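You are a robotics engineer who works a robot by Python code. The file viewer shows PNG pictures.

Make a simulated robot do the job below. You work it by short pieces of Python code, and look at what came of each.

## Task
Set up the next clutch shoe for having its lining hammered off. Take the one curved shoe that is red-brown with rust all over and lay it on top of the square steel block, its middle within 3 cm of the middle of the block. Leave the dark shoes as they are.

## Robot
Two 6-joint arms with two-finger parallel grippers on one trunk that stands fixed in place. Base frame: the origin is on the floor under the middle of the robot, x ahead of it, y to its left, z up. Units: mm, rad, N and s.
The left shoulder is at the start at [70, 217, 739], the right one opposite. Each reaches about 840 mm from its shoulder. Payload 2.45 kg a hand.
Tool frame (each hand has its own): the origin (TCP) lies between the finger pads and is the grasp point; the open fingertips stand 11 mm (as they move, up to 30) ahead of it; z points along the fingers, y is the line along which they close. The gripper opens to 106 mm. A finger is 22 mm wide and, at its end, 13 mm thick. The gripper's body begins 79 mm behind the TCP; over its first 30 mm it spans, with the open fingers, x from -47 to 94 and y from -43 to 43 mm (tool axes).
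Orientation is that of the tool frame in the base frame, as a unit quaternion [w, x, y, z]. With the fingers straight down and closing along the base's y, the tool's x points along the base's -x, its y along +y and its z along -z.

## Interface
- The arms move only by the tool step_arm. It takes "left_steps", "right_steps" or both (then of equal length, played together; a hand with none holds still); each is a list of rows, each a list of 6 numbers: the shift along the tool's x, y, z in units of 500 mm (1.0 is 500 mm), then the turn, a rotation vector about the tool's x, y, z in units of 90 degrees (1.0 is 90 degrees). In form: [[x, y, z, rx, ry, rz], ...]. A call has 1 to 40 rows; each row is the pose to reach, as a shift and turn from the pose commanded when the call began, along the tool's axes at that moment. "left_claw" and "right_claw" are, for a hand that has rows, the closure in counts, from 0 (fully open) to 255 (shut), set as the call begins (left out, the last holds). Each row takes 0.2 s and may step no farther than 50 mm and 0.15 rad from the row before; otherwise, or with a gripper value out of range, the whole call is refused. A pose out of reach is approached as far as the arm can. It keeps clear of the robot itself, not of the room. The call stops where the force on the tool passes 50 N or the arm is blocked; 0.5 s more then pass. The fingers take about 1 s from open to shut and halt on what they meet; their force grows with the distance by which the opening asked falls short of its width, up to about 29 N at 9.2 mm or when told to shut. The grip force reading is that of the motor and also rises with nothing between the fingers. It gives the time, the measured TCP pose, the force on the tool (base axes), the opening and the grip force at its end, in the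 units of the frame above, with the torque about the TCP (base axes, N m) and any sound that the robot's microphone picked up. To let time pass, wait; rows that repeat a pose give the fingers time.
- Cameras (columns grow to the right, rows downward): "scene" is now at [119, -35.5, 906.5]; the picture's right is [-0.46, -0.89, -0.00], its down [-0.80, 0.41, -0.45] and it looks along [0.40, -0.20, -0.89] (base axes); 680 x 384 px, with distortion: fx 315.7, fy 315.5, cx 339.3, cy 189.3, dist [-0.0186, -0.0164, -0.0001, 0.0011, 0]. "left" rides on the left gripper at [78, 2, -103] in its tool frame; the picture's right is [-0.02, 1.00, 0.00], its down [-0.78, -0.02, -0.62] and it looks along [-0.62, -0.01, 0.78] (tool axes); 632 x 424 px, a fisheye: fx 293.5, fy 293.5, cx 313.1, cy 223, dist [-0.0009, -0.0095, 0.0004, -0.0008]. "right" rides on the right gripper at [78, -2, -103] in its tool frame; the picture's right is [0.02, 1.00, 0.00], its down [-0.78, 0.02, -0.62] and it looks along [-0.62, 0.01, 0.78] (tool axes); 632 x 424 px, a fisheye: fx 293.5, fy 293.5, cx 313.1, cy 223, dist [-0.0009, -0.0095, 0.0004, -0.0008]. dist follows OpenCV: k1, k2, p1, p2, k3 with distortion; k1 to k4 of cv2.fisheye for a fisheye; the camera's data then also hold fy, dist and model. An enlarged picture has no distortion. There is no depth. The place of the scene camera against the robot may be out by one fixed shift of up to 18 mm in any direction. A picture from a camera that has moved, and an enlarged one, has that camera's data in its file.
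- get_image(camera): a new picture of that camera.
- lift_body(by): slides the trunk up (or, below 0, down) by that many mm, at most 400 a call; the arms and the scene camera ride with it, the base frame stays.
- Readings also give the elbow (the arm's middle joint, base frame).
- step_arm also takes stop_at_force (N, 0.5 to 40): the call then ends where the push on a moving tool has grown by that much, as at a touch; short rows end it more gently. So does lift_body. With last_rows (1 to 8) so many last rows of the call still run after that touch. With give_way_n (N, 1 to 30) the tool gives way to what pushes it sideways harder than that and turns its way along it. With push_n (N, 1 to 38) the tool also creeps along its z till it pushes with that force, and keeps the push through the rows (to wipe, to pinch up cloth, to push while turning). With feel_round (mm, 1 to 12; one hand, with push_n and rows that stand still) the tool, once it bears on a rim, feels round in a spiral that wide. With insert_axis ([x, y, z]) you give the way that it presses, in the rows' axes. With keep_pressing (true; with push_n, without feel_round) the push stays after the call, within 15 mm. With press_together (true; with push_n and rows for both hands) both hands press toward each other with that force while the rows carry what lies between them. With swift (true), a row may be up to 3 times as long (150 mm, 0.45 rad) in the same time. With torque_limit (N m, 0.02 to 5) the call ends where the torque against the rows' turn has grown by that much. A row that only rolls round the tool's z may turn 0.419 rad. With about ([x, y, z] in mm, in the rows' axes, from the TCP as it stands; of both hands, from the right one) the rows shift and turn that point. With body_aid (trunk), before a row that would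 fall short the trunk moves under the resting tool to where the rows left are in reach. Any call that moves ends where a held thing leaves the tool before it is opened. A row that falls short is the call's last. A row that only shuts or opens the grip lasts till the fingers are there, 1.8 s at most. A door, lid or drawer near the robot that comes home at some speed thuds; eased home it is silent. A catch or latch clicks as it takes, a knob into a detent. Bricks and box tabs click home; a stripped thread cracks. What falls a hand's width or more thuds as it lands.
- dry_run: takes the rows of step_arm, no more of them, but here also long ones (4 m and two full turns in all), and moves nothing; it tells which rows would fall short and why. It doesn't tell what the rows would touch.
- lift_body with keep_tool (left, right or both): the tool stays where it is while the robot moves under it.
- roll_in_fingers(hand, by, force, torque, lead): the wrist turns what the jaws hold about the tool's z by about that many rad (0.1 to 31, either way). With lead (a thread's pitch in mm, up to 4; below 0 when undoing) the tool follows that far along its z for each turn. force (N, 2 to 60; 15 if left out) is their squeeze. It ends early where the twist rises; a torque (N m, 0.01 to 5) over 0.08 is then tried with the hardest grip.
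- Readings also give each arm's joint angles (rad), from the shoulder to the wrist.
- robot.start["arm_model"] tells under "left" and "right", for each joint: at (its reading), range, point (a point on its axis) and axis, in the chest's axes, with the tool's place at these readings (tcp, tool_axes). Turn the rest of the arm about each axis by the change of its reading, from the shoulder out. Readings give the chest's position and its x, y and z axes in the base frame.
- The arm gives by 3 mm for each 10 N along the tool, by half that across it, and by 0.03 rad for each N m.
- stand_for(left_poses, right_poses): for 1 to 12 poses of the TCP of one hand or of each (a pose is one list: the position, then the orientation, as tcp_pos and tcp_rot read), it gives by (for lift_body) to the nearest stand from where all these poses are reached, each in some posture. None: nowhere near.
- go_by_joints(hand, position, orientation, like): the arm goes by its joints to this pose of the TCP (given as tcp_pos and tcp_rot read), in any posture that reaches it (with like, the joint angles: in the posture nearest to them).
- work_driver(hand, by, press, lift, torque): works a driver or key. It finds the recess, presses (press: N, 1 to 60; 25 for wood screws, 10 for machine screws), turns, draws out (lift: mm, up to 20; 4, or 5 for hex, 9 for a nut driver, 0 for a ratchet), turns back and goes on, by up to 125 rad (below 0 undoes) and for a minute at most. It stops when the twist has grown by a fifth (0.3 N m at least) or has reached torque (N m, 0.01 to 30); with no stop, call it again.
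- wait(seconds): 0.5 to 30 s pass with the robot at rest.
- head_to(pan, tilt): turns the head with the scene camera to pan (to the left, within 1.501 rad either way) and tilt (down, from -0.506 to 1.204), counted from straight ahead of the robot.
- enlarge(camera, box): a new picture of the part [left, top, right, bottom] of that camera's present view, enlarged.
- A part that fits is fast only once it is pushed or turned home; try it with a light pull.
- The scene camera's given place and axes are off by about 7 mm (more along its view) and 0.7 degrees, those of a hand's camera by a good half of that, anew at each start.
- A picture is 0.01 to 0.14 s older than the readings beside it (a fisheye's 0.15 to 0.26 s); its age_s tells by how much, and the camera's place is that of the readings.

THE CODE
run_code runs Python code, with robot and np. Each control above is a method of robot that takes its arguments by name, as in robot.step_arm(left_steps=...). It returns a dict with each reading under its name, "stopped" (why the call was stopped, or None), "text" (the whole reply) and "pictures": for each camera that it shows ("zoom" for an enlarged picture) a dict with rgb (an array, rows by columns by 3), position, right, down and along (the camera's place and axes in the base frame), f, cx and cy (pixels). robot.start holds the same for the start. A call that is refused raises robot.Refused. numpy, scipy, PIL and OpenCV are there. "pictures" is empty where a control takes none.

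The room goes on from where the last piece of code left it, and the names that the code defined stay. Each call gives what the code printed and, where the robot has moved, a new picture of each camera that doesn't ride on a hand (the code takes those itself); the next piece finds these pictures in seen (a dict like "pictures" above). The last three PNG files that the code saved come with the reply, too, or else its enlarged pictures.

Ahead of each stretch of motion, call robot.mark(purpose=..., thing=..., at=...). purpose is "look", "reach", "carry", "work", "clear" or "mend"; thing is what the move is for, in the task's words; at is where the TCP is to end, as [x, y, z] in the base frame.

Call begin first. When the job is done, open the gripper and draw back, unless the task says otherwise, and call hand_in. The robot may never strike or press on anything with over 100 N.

Request:
begin()

```text
The code runs in /workdir/runs/start0.
t: 0.0
left_tcp_pos: [598.1, -4.5, 270.7]
left_tcp_rot: [-0.001, 0.0, 1.0, 0.001]
left_wrist_force: [0.2, 0.5, -0.1]
left_ft_torque: [0.05, -0.01, 0.0]
left_finger_gap: 106.2
left_finger_force: 0.0
left_joint angles: [1.0, -0.365, 0.0, 0.23, -0.204, -1.264, 0.374]
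left_elbow: [319.8, 110.1, 612.0]
right_tcp_pos: [376.6, -358.6, 312.2]
right_tcp_rot: [-0.001, 0.0, 1.0, 0.001]
right_wrist_force: [-1.3, -0.1, 0.8]
right_ft_torque: [-0.02, 0.04, 0.0]
right_finger_gap: 106.2
right_finger_force: 0.2
right_joint angles: [-0.188, 0.763, 0.0, 1.958, 0.75, -1.663, 0.265]
right_elbow: [59.3, -421.5, 522.5]
trunk travel left (down, up): [-211.0, 729.0]
chest position: [0.9, -1.4, 739.0]
chest axes: [[1.0, -0.0002, -0.0028], [0.0002, 1.0, 0.0015], [0.0028, -0.0015, 1.0]]
head pan, tilt: [-0.475, 1.103]
at 0 s; pictures: scene
```

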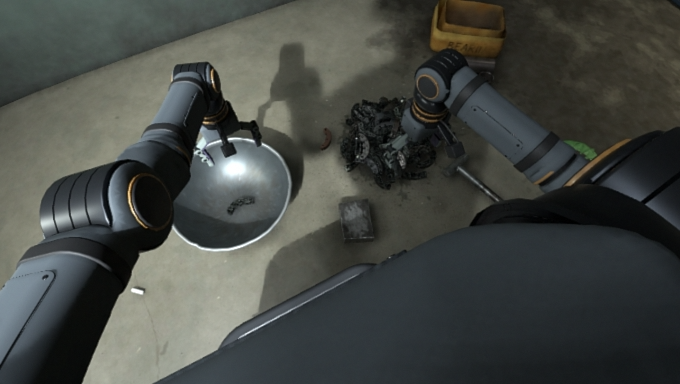

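```python
from PIL import Image
import json
print(robot.start.keys())
print(robot.start['arm_model'])
s=robot.start['pictures']['scene']
print({k:v for k,v in s.items() if k!='rgb'})
z1=robot.enlarge(camera='scene',box=[280,100,380,170])
z2=robot.enlarge(camera='scene',box=[310,180,410,255])
z3=robot.enlarge(camera='scene',box=[300,70,500,220])
for i,z in enumerate([z1,z2,z3]):
    p=z['pictures']['zoom']
    print({k:v for k,v in p.items() if k!='rgb'},p['rgb'].shape)
    Image.fromarray(p['rgb']).save(f'z{i}.png')
```

```text
dict_keys(['stopped', 'text', 't', 'left_tcp_pos', 'left_tcp_rot', 'left_wrist_force', 'left_ft_torque', 'left_finger_gap', 'left_finger_force', 'left_joint angles', 'left_elbow', 'right_tcp_pos', 'right_tcp_rot', 'right_wrist_force', 'right_ft_torque', 'right_finger_gap', 'right_finger_force', 'right_joint angles', 'right_elbow', 'trunk travel left (down, up)', 'chest position', 'chest axes', 'head pan, tilt', 'pictures', 'arm_model'])
{'left': {'at': [0.99955, -0.36425, 0.0, 0.22986, -0.20351, -1.26397, 0.37263], 'range': [[-1.15192, 2.96706], [-0.40143, 2.56563], [0.0, 0.0], [0.03491, 2.51327], [-2.86234, 2.86234], [-2.00713, 0.95993], [-3.00197, 3.00197]], 'point': [[67.9, 148.8, 0.4], [67.9, 217.8, 0.3], [138.2, 185.9, -44.6], [318.2, 111.6, -124.3], [399.8, 73.3, -182.6], [594.7, -2.8, -247.7], [595.0, -2.9, -302.7]], 'axis': [[0.0, -1.0, 0.0015], [0.5383, 0.0013, 0.8428], [0.0, 0.0, 0.0], [-0.3002, -0.9341, 0.1932], [-0.8894, 0.3473, 0.2971], [-0.3637, -0.9315, 0.0002], [-0.0047, 0.002, 1.0]], 'slides': [False, False, False, False, False, False, False], 'tcp': [595.8, -3.3, -464.7], 'tool_axes': [[-1.0, -0.0005, -0.0047], [-0.0005, 1.0, -0.002], [0.0047, -0.002, -1.0]]}, 'right': {'at': [-0.1885, 0.76323, 0.0, 1.95826, 0.74979, -1.664, 0.26546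], 'range': [[-1.15192, 2.96706], [-0.40143, 2.56563], [0.0, 0.0], [0.03491, 2.51327], [-2.86234, 2.86234], [-2.00713, 0.95993], [-3.00197, 3.00197]], 'point': [[67.9, -146.5, 0.9], [67.9, -215.6, 1.0], [56.0, -277.4, -62.4], [57.3, -421.6, -215.5], [163.7, -413.6, -227.0], [374.2, -356.3, -205.8], [374.5, -356.4, -260.8]], 'axis': [[0.0, -1.0, 0.0015], [-0.9828, 0.0003, 0.1846], [0.0, 0.0, 0.0], [0.1276, -0.7216, 0.6805], [0.9604, 0.2613, 0.097], [0.2623, -0.965, 0.0031], [0.0046, -0.0019, -1.0]], 'slides': [False, False, False, False, False, False, False], 'tcp': [375.2, -356.7, -422.7], 'tool_axes': [[-1.0, 0.0, -0.0046], [0.0, 1.0, -0.0019], [0.0046, -0.0019, -1.0]]}}
{'position': array([119. , -35.5, 906.5]), 'right': array([-4.578e-01, -8.890e-01, -1.000e-04]), 'down': array([-0.7951,  0.4095, -0.4473]), 'along': array([ 0.3977, -0.2047, -0.8944]), 'f': 315.7, 'cx': 339.3, 'cy': 189.3, 'fy': 315.5, 'dist': array([-0.0186, -0.0164, -0.0001,  0.0011,  0.    ]), 'model': 'radial', 'age_s': 0.036}
{'position': array([119. , -35.5, 906.5]), 'right': array([-4.578e-01, -8.890e-01, -1.000e-04]), 'down': array([-0.7951,  0.4095, -0.4473]), 'along': array([ 0.3977, -0.2047, -0.8944]), 'f': 1727.7, 'cx': 391.1, 'cy': 490.3, 'age_s': 0.036} (385, 680, 3)
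{'position': array([119. , -35.5, 906.5]), 'right': array([-4.578e-01, -8.890e-01, -1.000e-04]), 'down': array([-0.7951,  0.4095, -0.4473]), 'along': array([ 0.3977, -0.2047, -0.8944]), 'f': 1617.4, 'cx': 233.7, 'cy': 47.7, 'age_s': 0.036} (385, 680, 3)
{'position': array([119. , -35.5, 906.5]), 'right': array([-4.578e-01, -8.890e-01, -1.000e-04]), 'down': array([-0.7951,  0.4095, -0.4473]), 'along': array([ 0.3977, -0.2047, -0.8944]), 'f': 802.9, 'cx': 184.0, 'cy': 306.3, 'age_s': 0.036} (385, 680, 3)
at 0 s; pictures: z0.png, z1.png, z2.png
```

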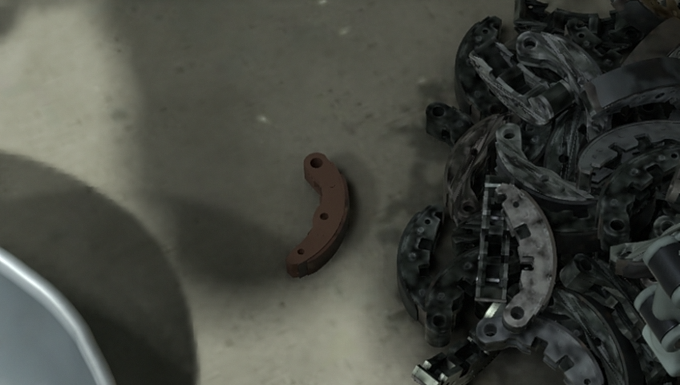

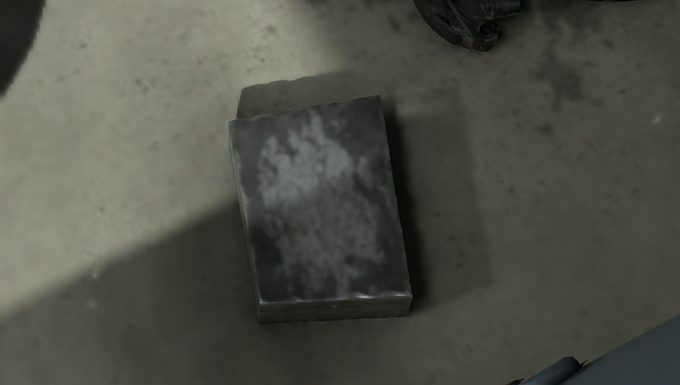

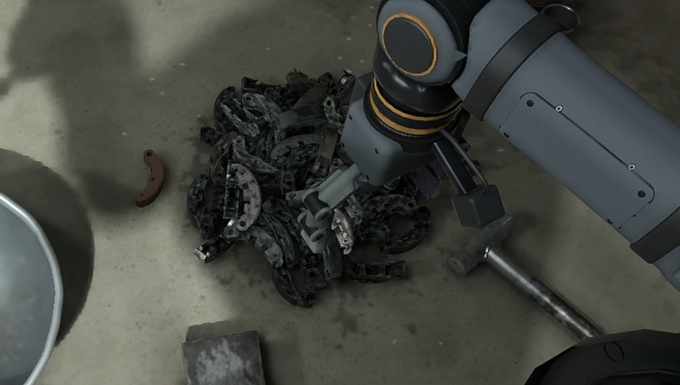

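```python
L0=robot.get_image(camera='left')['pictures']['left']
R0=robot.get_image(camera='right')['pictures']['right']
for n,p in (('L0',L0),('R0',R0)):
    print({k:v for k,v in p.items() if k!='rgb'})
    Image.fromarray(p['rgb']).resize((1264,848),Image.LANCZOS).save(n+'.png')
Z1=z1['pictures']['zoom'];Z2=z2['pictures']['zoom']
import cv2
def ray(p,u,v):
    if p.get('model') is None:
        x=(u-p['cx'])/p['f'];y=(v-p['cy'])/p.get('fy',p['f'])
    else:
        K=np.array([[p['f'],0,p['cx']],[0,p['fy'],p['cy']],[0,0,1.]])
        pt=np.array([[[u,v]]],float)
        if p['model']=='radial': x,y=cv2.undistortPoints(pt,K,np.array(p['dist']))[0,0]
        else: x,y=cv2.fisheye.undistortPoints(pt,K,np.array(p['dist']))[0,0]
    d=x*np.array(p['right'])+y*np.array(p['down'])+np.array(p['along'])
    return d/np.linalg.norm(d)
def onz(p,u,v,z):
    d=ray(p,u,v);o=np.array(p['position']);return o+d*(z-o[2])/d[2]
for uv in [(316,162),(324,216),(300,252),(290,268)]:
    print(uv,onz(Z1,*uv,0),onz(Z1,*uv,20))
for uv in [(229,121),(380,96),(411,296),(259,303)]:
    print(uv,onz(Z2,*uv,50))
for uv in [(259,322),(408,316)]:
    print(uv,onz(Z2,*uv,0))
```

```text
{'position': array([519.4,  -3.7, 374.5]), 'right': array([2.120e-02, 9.998e-01, 9.000e-04]), 'down': array([ 0.7839, -0.0172,  0.6206]), 'along': array([ 0.6204, -0.0124, -0.7841]), 'f': 293.5, 'cx': 313.1, 'cy': 223.0, 'fy': 293.5, 'dist': array([-0.0009, -0.0095,  0.0004, -0.0008]), 'model': 'fisheye', 'age_s': 0.239}
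{'position': array([ 299.7, -360.4,  413.7]), 'right': array([-0.0215,  0.9998,  0.0013]), 'down': array([0.7837, 0.016 , 0.621 ]), 'along': array([ 0.6209,  0.0144, -0.7838]), 'f': 293.5, 'cx': 313.1, 'cy': 223.0, 'fy': 293.5, 'dist': array([-0.0009, -0.0095,  0.0004, -0.0008]), 'model': 'fisheye', 'age_s': 0.214}
(316, 162) [ 755.90911515 -308.62688617    0.        ] [ 741.85706628 -302.60092068   20.        ]
(324, 216) [ 715.40066747 -294.4300335     0.        ] [ 702.24235158 -288.71729145   20.        ]
(300, 252) [ 697.61342835 -268.79942357    0.        ] [ 684.84755017 -263.65216657   20.        ]
(290, 268) [ 689.64376738 -257.96285636    0.        ] [ 677.05372287 -253.05468524   20.        ]
(229, 121) [ 458.91083318 -207.38433597   50.        ]
(380, 96) [ 432.76562662 -292.97332879   50.        ]
(411, 296) [ 319.50372455 -248.30612456   50.        ]
(259, 303) [ 354.23480329 -172.15587311   50.        ]
(259, 322) [ 357.89238153 -174.85579498    0.        ]
(408, 316) [ 321.59012161 -253.16084995    0.        ]
at 0 s; pictures: L0.png, R0.png
```

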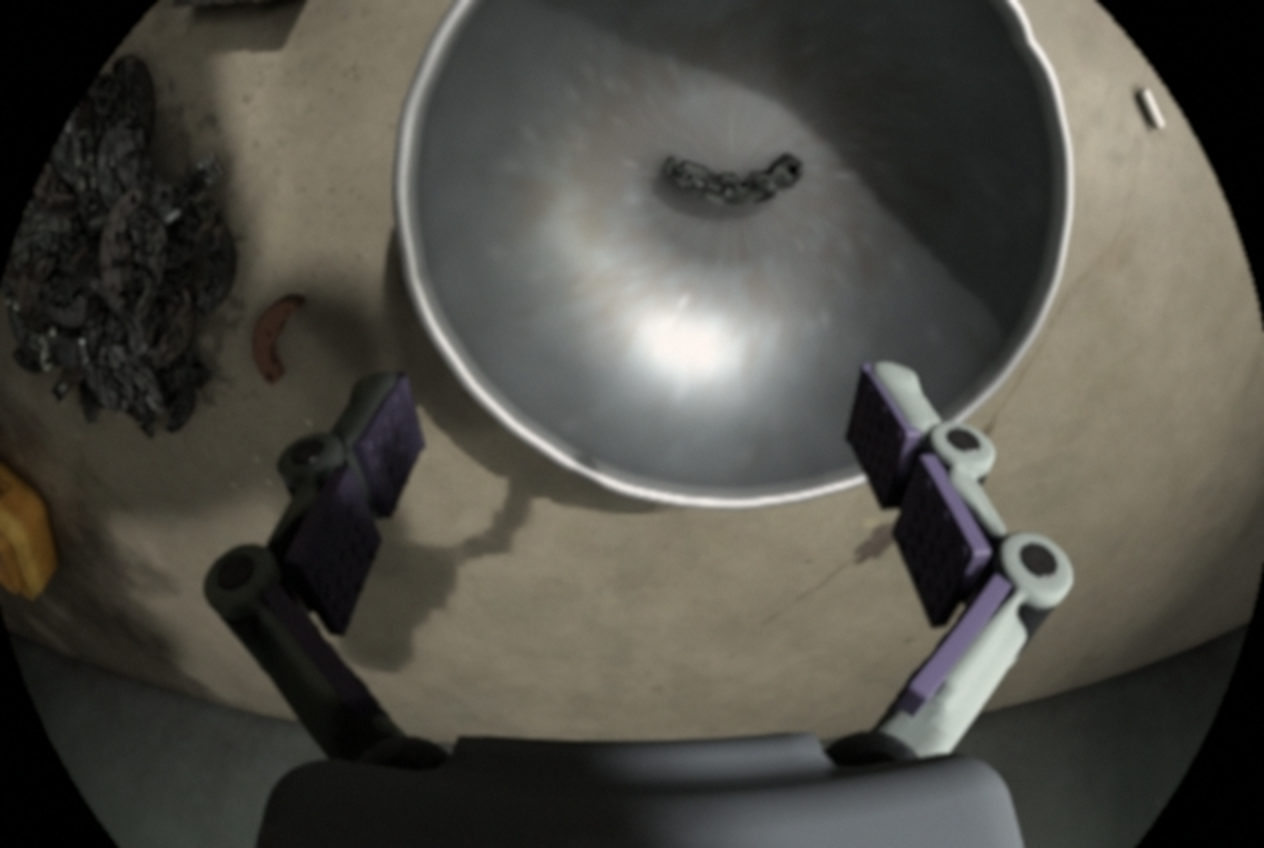

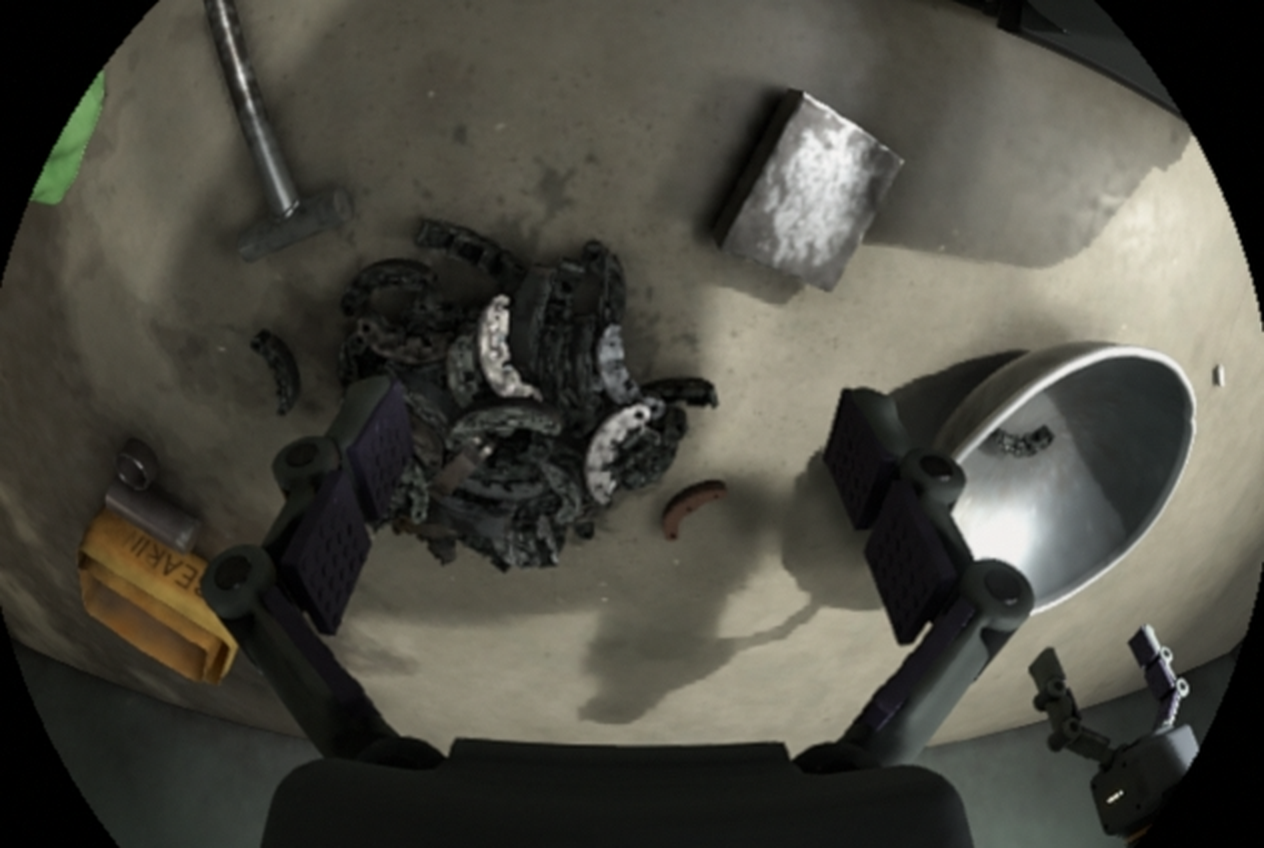

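```python
RZ1=robot.enlarge(camera='right',box=[310,225,385,280])['pictures']['zoom']
RZ2=robot.enlarge(camera='right',box=[335,30,475,160])['pictures']['zoom']
LZ1=robot.enlarge(camera='left',box=[100,135,180,200])['pictures']['zoom']
for n,p in (('a',RZ1),('b',RZ2),('c',LZ1)):
    print({k:v for k,v in p.items() if k!='rgb'},p['rgb'].shape)
    Image.fromarray(p['rgb']).save(n+'.png')
```

```text
{'position': array([ 299.7, -360.4,  413.7]), 'right': array([-0.0215,  0.9998,  0.0013]), 'down': array([0.7837, 0.016 , 0.621 ]), 'along': array([ 0.6209,  0.0144, -0.7838]), 'f': 2357.7, 'cx': 30.1, 'cy': 71.0, 'age_s': 0.214} (632, 632, 3)
{'position': array([ 299.7, -360.4,  413.7]), 'right': array([-0.0215,  0.9998,  0.0013]), 'down': array([0.7837, 0.016 , 0.621 ]), 'along': array([ 0.6209,  0.0144, -0.7838]), 'f': 932.1, 'cx': -70.1, 'cy': 835.5, 'age_s': 0.214} (632, 632, 3)
{'position': array([519.4,  -3.7, 374.5]), 'right': array([2.120e-02, 9.998e-01, 9.000e-04]), 'down': array([ 0.7839, -0.0172,  0.6206]), 'along': array([ 0.6204, -0.0124, -0.7841]), 'f': 1430.0, 'cx': 1330.8, 'cy': 651.2, 'age_s': 0.239} (632, 632, 3)
at 0 s; pictures: a.png, b.png, c.png
```

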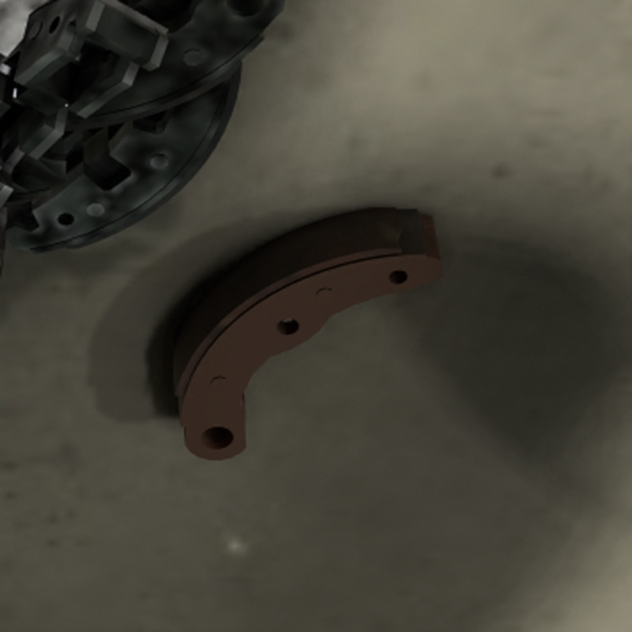

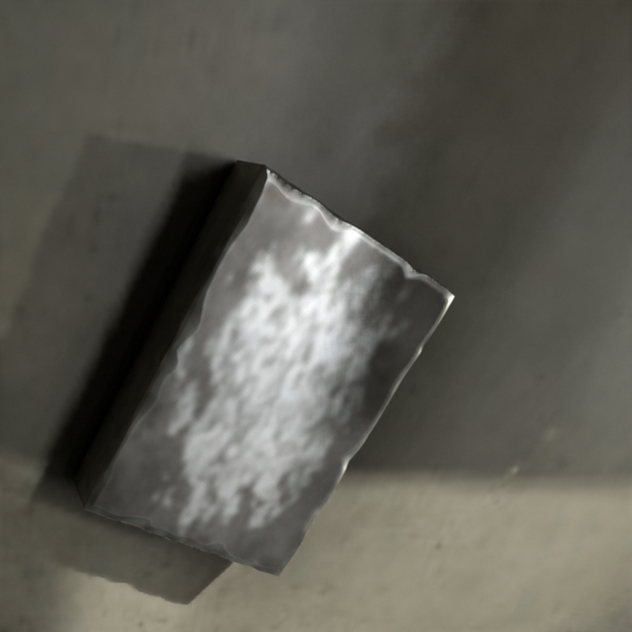

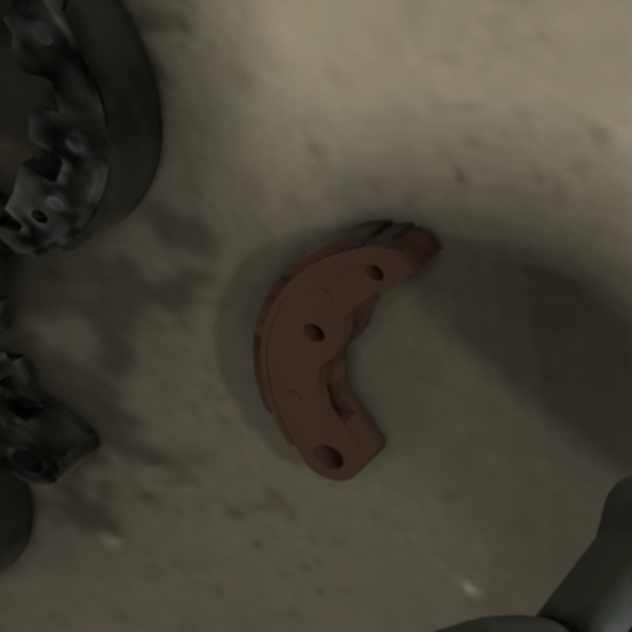

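```python
def tri(obs):
    A=np.zeros((3,3));b=np.zeros(3)
    for p,u,v in obs:
        d=ray(p,u,v);M=np.eye(3)-np.outer(d,d);A+=M;b+=M@np.array(p['position'])
    X=np.linalg.solve(A,b)
    return X.round(1),[round(float(np.linalg.norm(np.cross(X-np.array(p['position']),ray(p,u,v)))),1) for p,u,v in obs]
H=[((316,162),(218,437),(328,457)),((324,216),(288,326),(314,332)),((300,252),(398,277),(375,272))]
for a,b,c in H:
    print(tri([(RZ1,*b),(LZ1,*c)]),tri([(Z1,*a),(RZ1,*b),(LZ1,*c)]))
B=[((229,121),(279,575)),((380,96),(86,509)),((411,296),(267,167)),((259,303),(454,296))]
for a,b in B:
    print(tri([(Z2,*a),(RZ2,*b)]),onz(RZ2,*b,50),onz(RZ2,*b,60))
print(onz(RZ2,238,161,0),onz(RZ2,78,487,0))
for uv in [(184,420),(175,370),(190,370),(235,316),(290,278),(350,255),(400,250),(443,268),(400,292),(330,317),(300,346),(270,358),(245,395),(245,445),(218,461)]:
    print(uv,onz(RZ1,*uv,22).round(1))
print('heap edge',[onz(RZ1,*uv,0).round() for uv in [(241,65),(220,135),(150,212),(50,250)]])
```

```text
(array([ 730.6, -303.2,   11. ]), [2.3, 2.3]) (array([ 735.8, -303.4,   12.2]), [9.4, 2.3, 7.2])
(array([ 691.4, -289.2,   11.1]), [2.7, 2.7]) (array([ 695.9, -289.2,   12.9]), [9.2, 2.1, 7.3])
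(array([ 674.7, -264.8,   11.2]), [2.9, 2.9]) (array([ 678.8, -264.5,   13.1]), [8.8, 2.1, 7.3])
(array([ 458.7, -209.2,   38.7]), [4.3, 4.3]) [ 449.38943043 -214.29782151   50.        ] [ 445.27369135 -218.31492842   60.        ]
(array([ 430.8, -294.8,   43.3]), [4.1, 4.1]) [ 424.23156695 -296.37495752   50.        ] [ 420.80754806 -298.13533813   60.        ]
(array([ 317.7, -250.2,   45.8]), [2.9, 2.9]) [ 314.81281332 -252.50476402   50.        ] [ 314.39728368 -255.47136386   60.        ]
(array([ 353.5, -174.2,   40.7]), [3.2, 3.2]) [ 349.10731333 -179.80635408   50.        ] [ 347.74884995 -184.77181039   60.        ]
[ 315.3656653  -248.54735233    0.        ] [ 431.84778263 -292.27336255    0.        ]
(184, 420) [ 716.2 -314.    22. ]
(175, 370) [ 699.2 -317.1   22. ]
(190, 370) [ 699.1 -313.6   22. ]
(235, 316) [ 681.2 -304.3   22. ]
(290, 278) [ 668.9 -292.7   22. ]
(350, 255) [ 661.6 -279.8   22. ]
(400, 250) [ 659.8 -268.7   22. ]
(443, 268) [ 665.1 -258.2   22. ]
(400, 292) [ 672.8 -267.1   22. ]
(330, 317) [ 681.1 -282.3   22. ]
(300, 346) [ 690.6 -288.4   22. ]
(270, 358) [ 694.7 -295.1   22. ]
(245, 395) [ 707.3 -300.    22. ]
(245, 445) [ 724.6 -298.6   22. ]
(218, 461) [ 730.4 -304.8   22. ]
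heap edge [array([ 625., -306.,    0.]), array([ 645., -309.,   -0.]), array([ 669., -324.,    0.]), array([ 682., -347.,    0.])]
at 0 s; pictures: none, as the robot has not moved
```

```python
def proj(p,X):
    X=np.atleast_2d(X)-np.array(p['position'])
    c=np.stack([X@np.array(p['right']),X@np.array(p['down']),X@np.array(p['along'])],-1)
    if p.get('model') is None:
        return np.stack([p['cx']+p['f']*c[:,0]/c[:,2],p['cy']+p.get('fy',p['f'])*c[:,1]/c[:,2]],-1)
    if p['model']=='fisheye':
        r=np.hypot(c[:,0],c[:,1]);th=np.arctan2(r,c[:,2]);k=p['dist']
        td=th*(1+k[0]*th**2+k[1]*th**4+k[2]*th**6+k[3]*th**8)
        return np.stack([p['cx']+p['f']*td*c[:,0]/r,p['cy']+p['fy']*td*c[:,1]/r],-1)
    K=np.array([[p['f'],0,p['cx']],[0,p['fy'],p['cy']],[0,0,1.]])
    return cv2.projectPoints(c,np.zeros(3),np.zeros(3),K,np.array(p['dist']))[0][:,0]
def ortho(p,x0,x1,y0,y1,z,s=4,g=20,gam=0.6):
    xs=np.arange(x1,x0,-1/s);ys=np.arange(y1,y0,-1/s)
    XX,YY=np.meshgrid(xs,ys,indexing='ij')
    uv=proj(p,np.stack([XX.ravel(),YY.ravel(),np.full(XX.size,z)],-1)).astype(np.float32)
    im=cv2.remap(p['rgb'],uv[:,0].reshape(XX.shape),uv[:,1].reshape(XX.shape),cv2.INTER_CUBIC)
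    im=(255*(im/255.)**gam).astype(np.uint8)
    ov=im.copy()
    for x in range(int(np.ceil(x0/g)*g),int(x1),g):
        r=int((x1-x)*s);cv2.line(ov,(0,r),(im.shape[1],r),(0,255,255),1);cv2.putText(im,str(x),(0,r),0,0.4,(255,255,0),1)
    for y in range(int(np.ceil(y0/g)*g),int(y1),g):
        c=int((y1-y)*s);cv2.line(ov,(c,0),(c,im.shape[0]),(0,255,255),1);cv2.putText(im,str(y),(c,12),0,0.4,(255,255,0),1)
    return cv2.addWeighted(im,0.8,ov,0.2,0)
RZ3=robot.enlarge(camera='right',box=[275,170,395,290])['pictures']['zoom']
LZ3=robot.enlarge(camera='left',box=[40,70,190,220])['pictures']['zoom']
Image.fromarray(np.hstack([ortho(p,540,760,-390,-210,13,s=3.5) for p in (RZ3,LZ3)])).save('o1.png')
Image.fromarray(np.hstack([(255*(p['rgb']/255.)**0.6).astype(np.uint8) for p in (RZ3,LZ3)])).save('o2.png')
```

```text
at 0 s; pictures: o1.png, o2.png
```

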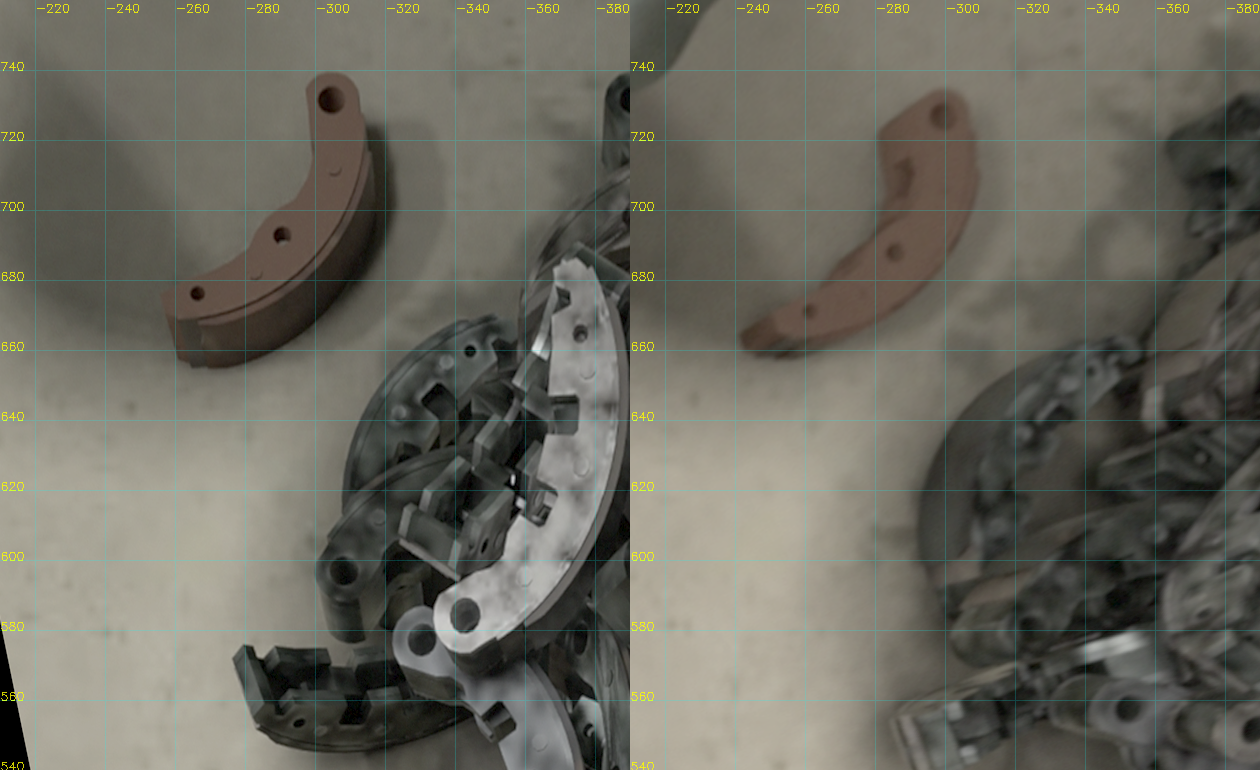

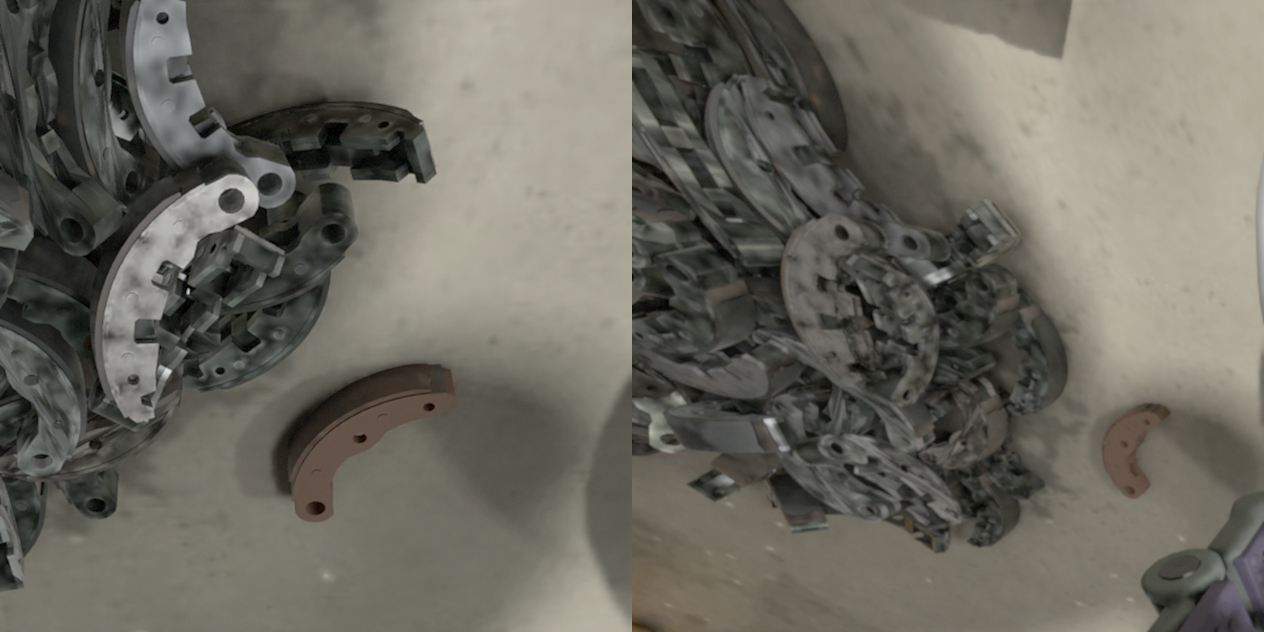

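```python
from scipy.spatial.transform import Rotation as Ro, Slerp
from scipy.optimize import least_squares
AM=robot.start['arm_model']
def fk(h,q,cz):
    m=AM[h];R=np.eye(3);t=np.zeros(3);pts=[]
    for i in range(7):
        a=np.array(m['axis'][i]);p=np.array(m['point'][i])
        pts.append(R@p+t)
        if not a.any():continue
        Ri=Ro.from_rotvec(a/np.linalg.norm(a)*(q[i]-m['at'][i])).as_matrix()
        t=t+R@(p-Ri@p);R=R@Ri
    c=np.array([0.9,-1.4,cz])
    return R@np.array(m['tcp'])+t+c,R@np.array(m['tool_axes']).T,np.array(pts)+c
idx=[0,1,3,4,5,6]
def ik(h,P,Rm,cz,q0):
    rg=np.array(AM[h]['range'])[idx]
    def f(x):
        q=np.zeros(7);q[idx]=x;p,R,_=fk(h,q,cz)
        return np.r_[p-P,200*Ro.from_matrix(R@Rm.T).as_rotvec()]
    r=least_squares(f,np.clip(np.array(q0)[idx],rg[:,0]+1e-3,rg[:,1]-1e-3),bounds=(rg[:,0],rg[:,1]))
    q=np.zeros(7);q[idx]=r.x;return q,np.linalg.norm(r.fun)
def ori(az,tilt,flip):
    R=Ro.from_euler('z',az,degrees=True)*Ro.from_euler('y',180-tilt,degrees=True)
    if flip:R=R*Ro.from_euler('z',180,degrees=True)
    return R.as_matrix()
def quat(R):
    x,y,z,w=Ro.from_matrix(R).as_quat();return [w,x,y,z]
def mat(q): return Ro.from_quat([q[1],q[2],q[3],q[0]]).as_matrix()
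np.set_printoptions(precision=2,suppress=True,linewidth=160)
q0=robot.start['right_joint angles']
for flip in (0,1):
  for az in (-25,-35):
    for tilt in (25,30,35,40,45):
        R=ori(az,tilt,flip);P=np.array([694,-296,12.])
        best=min([ik('right',P,R,528,np.array(q0)+np.array([0.5,0,0,-1,0,0,d])) for d in (0,2.5,-2.5)],key=lambda a:round(a[1]))
        print(flip,az,tilt,best[0],round(best[1],1),robot.stand_for(right_poses=[list(P)+quat(R)])['text'])
```

```text
0 -25 25 [ 0.93  0.06  0.    0.19 -0.18 -0.71  0.51] 7.0 by: None
0 -25 30 [ 0.86  0.05  0.    0.28 -0.26 -0.68  0.57] 0.0 by: None
0 -25 35 [ 0.72  0.04  0.    0.5  -0.32 -0.69  0.61] 0.0 by: None
0 -25 40 [ 0.65  0.03  0.    0.59 -0.41 -0.63  0.68] 0.0 by: None
0 -25 45 [ 0.59  0.02  0.    0.64 -0.54 -0.57  0.79] 0.0 by: None
0 -35 25 [ 0.93  0.04  0.    0.19 -0.29 -0.75  0.75] 11.9 by: None
0 -35 30 [ 0.91  0.03  0.    0.19 -0.41 -0.69  0.85] 5.7 by: None
0 -35 35 [ 0.89  0.01  0.    0.19 -0.56 -0.64  0.98] 0.8 by: None
0 -35 40 [ 0.77 -0.    0.    0.38 -0.65 -0.66  1.03] 0.0 by: None
0 -35 45 [ 0.71 -0.02  0.    0.44 -0.8  -0.63  1.15] 0.0 by: None
1 -25 25 [ 0.93  0.06  0.    0.19 -0.18 -0.71 -2.64] 6.9 by: None
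1 -25 30 [ 0.86  0.05  0.    0.28 -0.26 -0.68 -2.57] 0.0 by: None
1 -25 35 [ 0.72  0.04  0.    0.5  -0.32 -0.69 -2.53] 0.0 by: None
1 -25 40 [ 0.65  0.03  0.    0.59 -0.41 -0.63 -2.46] 0.0 by: None
1 -25 45 [ 0.59  0.02  0.    0.64 -0.54 -0.57 -2.35] 0.0 by: None
1 -35 25 [ 0.93  0.04  0.    0.19 -0.29 -0.75 -2.39] 11.9 by: None
1 -35 30 [ 0.91  0.03  0.    0.19 -0.41 -0.69 -2.29] 5.7 by: None
1 -35 35 [ 0.89  0.01  0.    0.19 -0.56 -0.64 -2.16] 0.8 by: None
1 -35 40 [ 0.77 -0.    0.    0.38 -0.65 -0.66 -2.11] 0.0 by: None
1 -35 45 [ 0.71 -0.02  0.    0.44 -0.8  -0.63 -1.99] 0.0 by: None
at 0 s; pictures: scene
```

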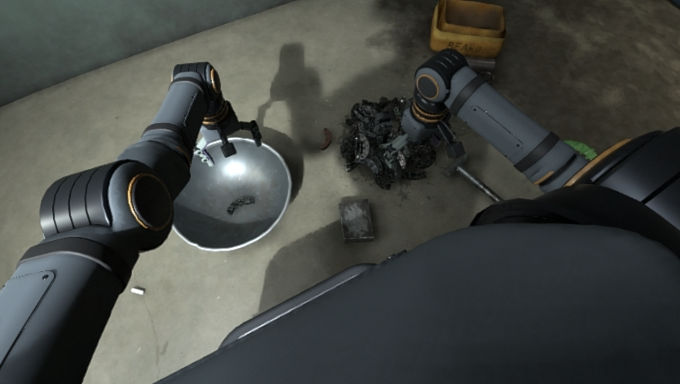

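```python
print(robot.stand_for(right_poses=[[376.6,-358.6,312.2,0,0,1,0]]))
for P in ([388,-232,50],[500,-296,12],[600,-296,12],[650,-296,12],[694,-296,12],[694,-296,40],[694,-296,80]):
    out=[]
    for az,tilt,flip in ((0,0,0),(-7,20,0),(-7,30,0),(-7,40,0),(-7,50,0),(-7,40,1),(-7,50,1),(-7,60,1),(-25,40,1)):
        out.append(robot.stand_for(right_poses=[list(P)+quat(ori(az,tilt,flip))])['by'])
    print(P,out)
```

```text
{'stopped': None, 'text': 'by: 0.0', 'by': 0.0, 'pictures': {}}
[388, -232, 50] [-100.0, 0.0, None, None, None, None, None, None, None]
[500, -296, 12] [-200.0, -200.0, -200.0, -200.0, -200.0, -200.0, -200.0, -200.0, None]
[600, -296, 12] [None, -200.0, -200.0, -200.0, None, None, None, None, None]
[650, -296, 12] [None, None, None, None, None, None, None, None, None]
[694, -296, 12] [None, None, None, None, None, None, None, None, None]
[694, -296, 40] [None, None, None, None, None, None, None, None, None]
[694, -296, 80] [None, None, -200.0, None, None, None, None, None, None]
at 0 s; pictures: scene
```

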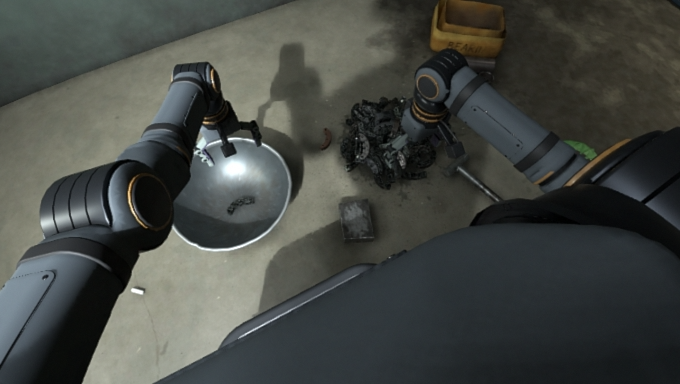

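```python
cur={h:(np.array(robot.start[h+'_tcp_pos']),mat(robot.start[h+'_tcp_rot'])) for h in ('left','right')}
def row(h,P,R,base=None):
    p0,R0_=base or cur[h]
    return list(R0_.T@(np.array(P)-p0)/500)+list(Ro.from_matrix(R0_.T@R).as_rotvec()/(np.pi/2))
for P,o in (([694,-296,12],(-25,38,0)),([694,-296,223],(-25,38,0)),([694,-296,223],(-25,38,1)),([388,-232,50],(-7,35,0)),([388,-232,261],(-7,35,0)),([388,-232,261],(-7,35,1))):
    print(P,o,robot.dry_run(right_steps=[row('right',P,ori(*o))])['text'])
for cz in (528,630,739):
  for az in (-40,-7,30,60):
    print(cz,az,ik('right',np.array([388,-232,50.]),ori(az,35,0),cz,q0))
```

```text
[694, -296, 12] (-25, 38, 0) right hand would fall short: row 1 (row 1: the arm is stretched; short by 136.0 mm and 0.244 rad; the last pose is in reach with the trunk moved by -200.0 mm; with body_aid the robot looks for a place from which the rows are in reach)
[694, -296, 223] (-25, 38, 0) every row is in reach
[694, -296, 223] (-25, 38, 1) every row is in reach
[388, -232, 50] (-7, 35, 0) right hand would fall short: row 1 (row 1: the arm would meet the robot's body; short by 35.0 mm and 0.07 rad; no clear posture reaches the last pose from here; it does with the tool turned by [0.035, 0.262, 0.0] rad about the base axes; with body_aid the robot looks for a place from which the rows are in reach)
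[388, -232, 261] (-7, 35, 0) every row is in reach
[388, -232, 261] (-7, 35, 1) every row is in reach
528 -40 (array([-0.46, -0.36,  0.  ,  2.02, -0.68, -1.03,  0.65]), np.float64(4.067427364891726e-13))
528 -7 (array([-0.54, -0.  ,  0.  ,  2.1 , -0.09, -0.96,  0.15]), np.float64(1.8677286860202597e-12))
528 30 (array([-0.51,  0.44,  0.  ,  2.04,  0.62, -0.92, -0.42]), np.float64(2.341602391289283e-13))
528 60 (array([-0.36,  0.56,  0.  ,  1.88,  1.05, -1.12, -1.03]), np.float64(2.493526761354284e-13))
630 -40 (array([-0.37, -0.22,  0.  ,  1.64, -0.71, -0.84,  0.94]), np.float64(3.402517214782577e-13))
630 -7 (array([-0.46, -0.  ,  0.  ,  1.73, -0.11, -0.67,  0.19]), np.float64(2.6525404799474665e-13))
630 30 (array([-0.41,  0.26,  0.  ,  1.66,  0.67, -0.75, -0.73]), np.float64(5.426192471491015e-12))
630 60 (array([-0.25,  0.36,  0.  ,  1.5 ,  0.99, -1.03, -1.34]), np.float64(3.0482994137614037e-13))
739 -40 (array([-0.16, -0.14,  0.  ,  1.08, -0.94, -0.61,  1.36]), np.float64(3.4549642504440426e-13))
739 -7 (array([-0.25, -0.  ,  0.  ,  1.18, -0.22, -0.33,  0.31]), np.float64(2.3858250279600907e-13))
739 30 (array([-0.19,  0.16,  0.  ,  1.1 ,  0.94, -0.52, -1.19]), np.float64(9.303863607558425e-12))
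739 60 (array([-0.01,  0.23,  0.  ,  0.88,  1.11, -0.85, -1.77]), np.float64(4.2905603026669013e-13))
at 0 s; pictures: scene
```

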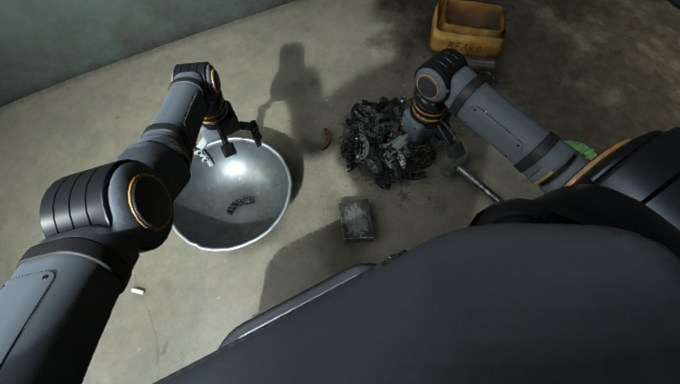

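```python
far=[600,-296,12]+quat(ori(-7,30,0))
for flip in (0,1):
  for tilt in (30,36):
    out={}
    for az in (-60,-30,0,20,35,50,65,80):
        pl=[388,-232,50]+quat(ori(az,tilt,flip))
        out[az]=(robot.stand_for(right_poses=[pl])['by'],robot.stand_for(right_poses=[far,pl])['by'])
    print(flip,tilt,out)
for az in (20,35,50,65):
    print(az,robot.dry_run(right_steps=[row('right',[388,-232,50],ori(az,35,0))])['text'])
for az,tilt in ((-20,30),(-20,33),(-25,30),(-25,33),(-25,35),(-30,33),(-30,35),(-30,38),(-35,38),(-35,42)):
    print(az,tilt,robot.dry_run(right_steps=[row('right',[694,-296,10+208],ori(az,tilt,0))])['text'][:120])
```

```text
0 30 {-60: (0.0, None), -30: (None, None), 0: (None, None), 20: (-100.0, -200.0), 35: (-100.0, -200.0), 50: (-100.0, -200.0), 65: (-100.0, -200.0), 80: (-200.0, -200.0)}
0 36 {-60: (None, None), -30: (None, None), 0: (None, None), 20: (-100.0, -200.0), 35: (-100.0, -200.0), 50: (-100.0, -200.0), 65: (-200.0, -200.0), 80: (-200.0, -200.0)}
1 30 {-60: (0.0, None), -30: (None, None), 0: (None, None), 20: (-100.0, -200.0), 35: (-100.0, -200.0), 50: (-100.0, -200.0), 65: (-100.0, -200.0), 80: (-200.0, -200.0)}
1 36 {-60: (None, None), -30: (None, None), 0: (None, None), 20: (-100.0, -200.0), 35: (-100.0, -200.0), 50: (-100.0, -200.0), 65: (-200.0, -200.0), 80: (-200.0, -200.0)}
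20 every row is in reach
35 every row is in reach
50 every row is in reach
65 every row is in reach
-20 30 every row is in reach
-20 33 every row is in reach
-25 30 every row is in reach
-25 33 every row is in reach
-25 35 every row is in reach
-30 33 every row is in reach
-30 35 every row is in reach
-30 38 every row is in reach
-35 38 every row is in reach
-35 42 every row is in reach
at 0 s; pictures: scene
```

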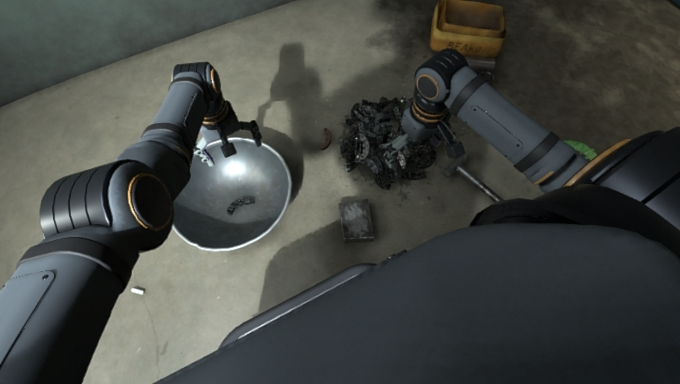

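```python
pl,Rl=cur['left']
print(robot.dry_run(left_steps=[row('left',pl+[0,0,d],Rl) for d in (50,100,150,180,211)])['text'])
for cz in (739,630,560,528): print(cz,ik('left',pl,Rl,cz,robot.start['left_joint angles']))
Rg=ori(-28,30,0)
C=np.array([698,-301,8.])
G=C-Rg[:,2]*24; G[2]=33
print(G)
PRE=G+np.array([-25,13,80])
def path(p0,Ra,p1,Rb,n,ease=True):
    sl=Slerp([0,1],Ro.from_matrix([Ra,Rb]));out=[]
    for i in range(1,n+1):
        t=i/n
        s=(0.5*t+0.5*(3*t*t-2*t**3)) if ease else t
        out.append((p0+(p1-p0)*s,sl(s).as_matrix()))
    return out
pr,Rr=cur['right']
W=path(pr,Rr,PRE+[0,0,210],Rg,11)
print(robot.dry_run(right_steps=[row('right',*w) for w in W+[(G+[0,0,210],Rg),(G+[8,0,205],Rg)]])['text'])
q=q0
for P,R in W:
    q,e=ik('right',P,R,739,q);print(P,q,round(e,1),fk('right',q,739)[2][3])
print(ik('right',G,Rg,529,q))
for uv in [(292,185),(285,160),(262,142),(270,232),(225,250),(180,235)]:print(onz(s,*uv,130))
```

```text
left hand would fall short: row 1, 2, 3, 4, 5 (row 1: joint 3 at its end (1 is at the shoulder); short by 41.0 mm and 0.0 rad; no clear posture reaches the last pose from here; it does with the tool turned by [-0.524, 0.0, 0.0] rad about the base axes; with body_aid the robot looks for a place from which the rows are in reach)
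739 (array([ 1.02, -0.36,  0.  ,  0.19, -0.2 , -1.24,  0.38]), np.float64(2.816083827661164))
630 (array([ 0.87, -0.4 ,  0.  ,  0.77, -0.24, -1.7 ,  0.29]), np.float64(7.127023497163933))
560 (array([ 0.95, -0.4 ,  0.  ,  0.86, -0.19, -1.88,  0.28]), np.float64(14.366046113979321))
528 (array([ 1.  , -0.4 ,  0.  ,  0.88, -0.17, -1.95,  0.29]), np.float64(16.116271063081594))
[ 687.4  -295.37   33.  ]
every row is in reach
[ 392.92 -354.25  312.82] [-0.13  0.68  0.    1.92  0.67 -1.69  0.24] 0.0 [  68.23 -404.67  507.19]
[ 415.04 -348.35  313.65] [-0.07  0.6   0.    1.88  0.58 -1.7   0.24] 0.0 [  81.55 -384.83  492.83]
[ 441.66 -341.25  314.66] [-0.    0.51  0.    1.84  0.48 -1.7   0.23] 0.0 [  98.49 -361.82  480.07]
[ 471.51 -333.28  315.79] [ 0.07  0.42  0.    1.78  0.36 -1.68  0.23] 0.0 [ 117.94 -337.44  470.74]
[ 503.29 -324.81  316.99] [ 0.14  0.33  0.    1.71  0.25 -1.64  0.25] 0.0 [ 138.68 -313.41  465.69]
[ 535.71 -316.16  318.21] [ 0.21  0.25  0.    1.63  0.15 -1.58  0.27] 0.0 [ 159.65 -291.13  464.91]
[ 567.49 -307.68  319.41] [ 0.28  0.18  0.    1.55  0.05 -1.51  0.3 ] 0.0 [ 180.06 -271.6   467.86]
[ 597.34 -299.72  320.54] [ 0.35  0.13  0.    1.45 -0.04 -1.43  0.35] 0.0 [ 199.3  -255.36  473.69]
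[ 623.97 -292.62  321.55] [ 0.42  0.08  0.    1.35 -0.11 -1.36  0.4 ] 0.0 [ 216.78 -242.56  481.41]
[ 646.09 -286.72  322.38] [ 0.48  0.05  0.    1.26 -0.17 -1.29  0.46] 0.0 [ 231.77 -233.09  489.79]
[ 662.4  -282.37  323.  ] [ 0.52  0.03  0.    1.18 -0.22 -1.24  0.5 ] 0.0 [ 243.25 -226.76  497.32]
(array([ 0.71,  0.05,  0.  ,  0.63, -0.25, -0.88,  0.58]), np.float64(3.451504420198103e-13))
[ 536.14 -102.78  130.  ]
[ 620.22 -117.14  130.  ]
[709.97 -80.55 130.  ]
[436.58   2.22 130.  ]
[444.07 121.19 130.  ]
[535.34 213.23 130.  ]
at 0 s; pictures: scene
```

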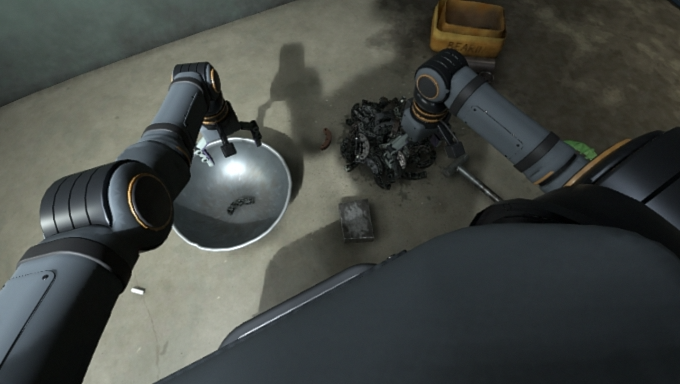

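```python
def circ(P):
    A=np.c_[2*P[:,:2],np.ones(len(P))];x=np.linalg.lstsq(A,(P[:,:2]**2).sum(1),rcond=None)[0]
    return x[:2],np.sqrt(x[2]+x[0]**2+x[1]**2)
for z in (80,100,120,140,160):
    a=np.array([onz(s,*uv,z) for uv in [(291,185),(284,160),(262,142),(268,232),(225,249),(180,235)]])
    b=np.array([onz(L0,u/2,v/2,z) for u,v in [(403,180),(455,15),(460,375),(720,499),(1030,325),(1068,180)]])
    c=np.array([onz(R0,u/2,v/2,z) for u,v in [(945,440),(1020,370),(1110,349),(1192,410),(1140,535),(1050,603)]])
    print(z,circ(a),circ(b),circ(c))
for tgt in ([598,50,420],[598,70,420],[580,90,430]):
    WL=path(pl,Rl,np.array(tgt,float),Rl,11)
    print(tgt,robot.dry_run(left_steps=[row('left',*w) for w in WL],right_steps=[row('right',*w) for w in W])['text'],ik('left',np.array(tgt,float),Rl,739,robot.start['left_joint angles']))
```

```text
80 (array([636.43,  62.2 ]), np.float64(182.86858593875493)) (array([609.12,  69.88]), np.float64(194.06623402658886)) (array([639.6 ,  81.39]), np.float64(199.29083179542778))
100 (array([623.91,  59.83]), np.float64(178.44345379264425)) (array([603.02,  64.88]), np.float64(180.88686329473953)) (array([619.23,  54.91]), np.float64(187.34652062996287))
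120 (array([611.39,  57.47]), np.float64(174.018321646523)) (array([596.93,  59.89]), np.float64(167.70749256288835)) (array([598.86,  28.43]), np.float64(175.40220946448034))
140 (array([598.87,  55.11]), np.float64(169.59318950038298)) (array([590.84,  54.89]), np.float64(154.52812183103836)) (array([578.49,   1.95]), np.float64(163.45789829892576))
160 (array([586.34,  52.74]), np.float64(165.16805735426078)) (array([584.74,  49.89]), np.float64(141.34875109918917)) (array([558.11, -24.52]), np.float64(151.51358713373995))
[598, 50, 420] left hand would fall short: row 2, 3, 4, 5, 6, 7, 8, 9, 10, 11 (row 2: joint 3 at its end (1 is at the shoulder); short by 14.0 mm and 0.0 rad; the last pose is in reach with the trunk moved by 150.0 mm; with body_aid the robot looks for a place from which the rows are in reach) (array([ 0.79, -0.35,  0.  ,  1.06, -0.26, -1.88,  0.18]), np.float64(3.4850835497769165e-12))
[598, 70, 420] left hand would fall short: row 2, 3, 4, 5, 6, 7, 8, 9, 10, 11 (row 2: joint 3 at its end (1 is at the shoulder); short by 14.0 mm and 0.0 rad; another posture of the arm reaches the last pose; with body_aid the robot looks for a place from which the rows are in reach) (array([ 0.78, -0.32,  0.  ,  1.1 , -0.24, -1.9 ,  0.15]), np.float64(1.5151939828896199e-13))
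[580, 90, 430] left hand would fall short: row 1, 2, 3, 4, 5, 6, 7, 8, 9, 10, 11 (row 1: the arm would meet the robot's body; short by 10.0 mm and 0.0 rad; the last pose is in reach with the trunk moved by 100.0 mm; with body_aid the robot looks for a place from which the rows are in reach) (array([ 0.71, -0.3 ,  0.  ,  1.27, -0.25, -1.99,  0.1 ]), np.float64(3.5175030695114787e-13))
at 0 s; pictures: scene
```

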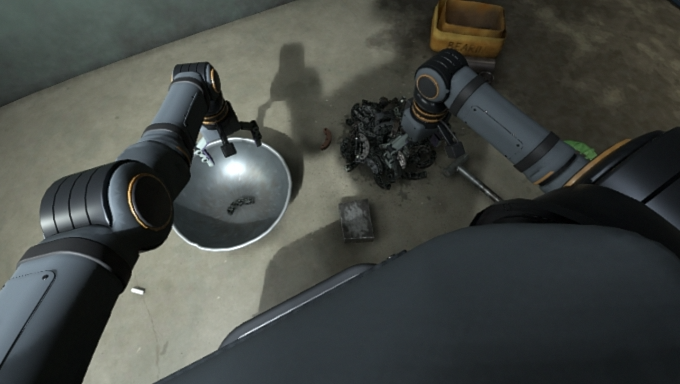

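```python
for tgt in ([598,90,385],[598,120,385],[605,150,385],[620,120,385]):
    WL=path(pl,Rl,np.array(tgt,float),Rl,11)
    print(tgt,robot.dry_run(left_steps=[row('left',*w) for w in WL],right_steps=[row('right',*w) for w in W])['text'],ik('left',np.array(tgt,float),Rl,739,robot.start['left_joint angles']))
```

```text
[598, 90, 385] left hand would fall short: row 2, 3, 4, 5, 6, 7, 8, 9, 10, 11 (row 2: joint 3 at its end (1 is at the shoulder); short by 13.0 mm and 0.0 rad; another posture of the arm reaches the last pose; with body_aid the robot looks for a place from which the rows are in reach) (array([ 0.73, -0.27,  0.  ,  1.09, -0.21, -1.84,  0.13]), np.float64(5.4488765739908935e-12))
[598, 120, 385] left hand would fall short: row 2, 3, 4, 5, 6, 7, 8, 9, 10, 11 (row 2: joint 3 at its end (1 is at the shoulder); short by 15.0 mm and 0.0 rad; another posture of the arm reaches the last pose; with body_aid the robot looks for a place from which the rows are in reach) (array([ 0.72, -0.21,  0.  ,  1.13, -0.17, -1.86,  0.09]), np.float64(5.0997747066675455e-12))
[605, 150, 385] left hand would fall short: row 1, 2, 3, 4, 5, 6, 7, 8, 9, 10, 11 (row 1: the arm would meet the robot's body; short by 8.0 mm and 0.0 rad; another posture of the arm reaches the last pose; with body_aid the robot looks for a place from which the rows are in reach) (array([ 0.73, -0.14,  0.  ,  1.11, -0.11, -1.85,  0.06]), np.float64(1.3080407751785356e-13))
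[620, 120, 385] left hand would fall short: row 2, 3, 4, 5, 6, 7, 8, 9, 10, 11 (row 2: joint 3 at its end (1 is at the shoulder); short by 14.0 mm and 0.0 rad; another posture of the arm reaches the last pose; with body_aid the robot looks for a place from which the rows are in reach) (array([ 0.81, -0.19,  0.  ,  0.97, -0.14, -1.79,  0.11]), np.float64(1.4532190456481567e-13))
at 0 s; pictures: scene
```

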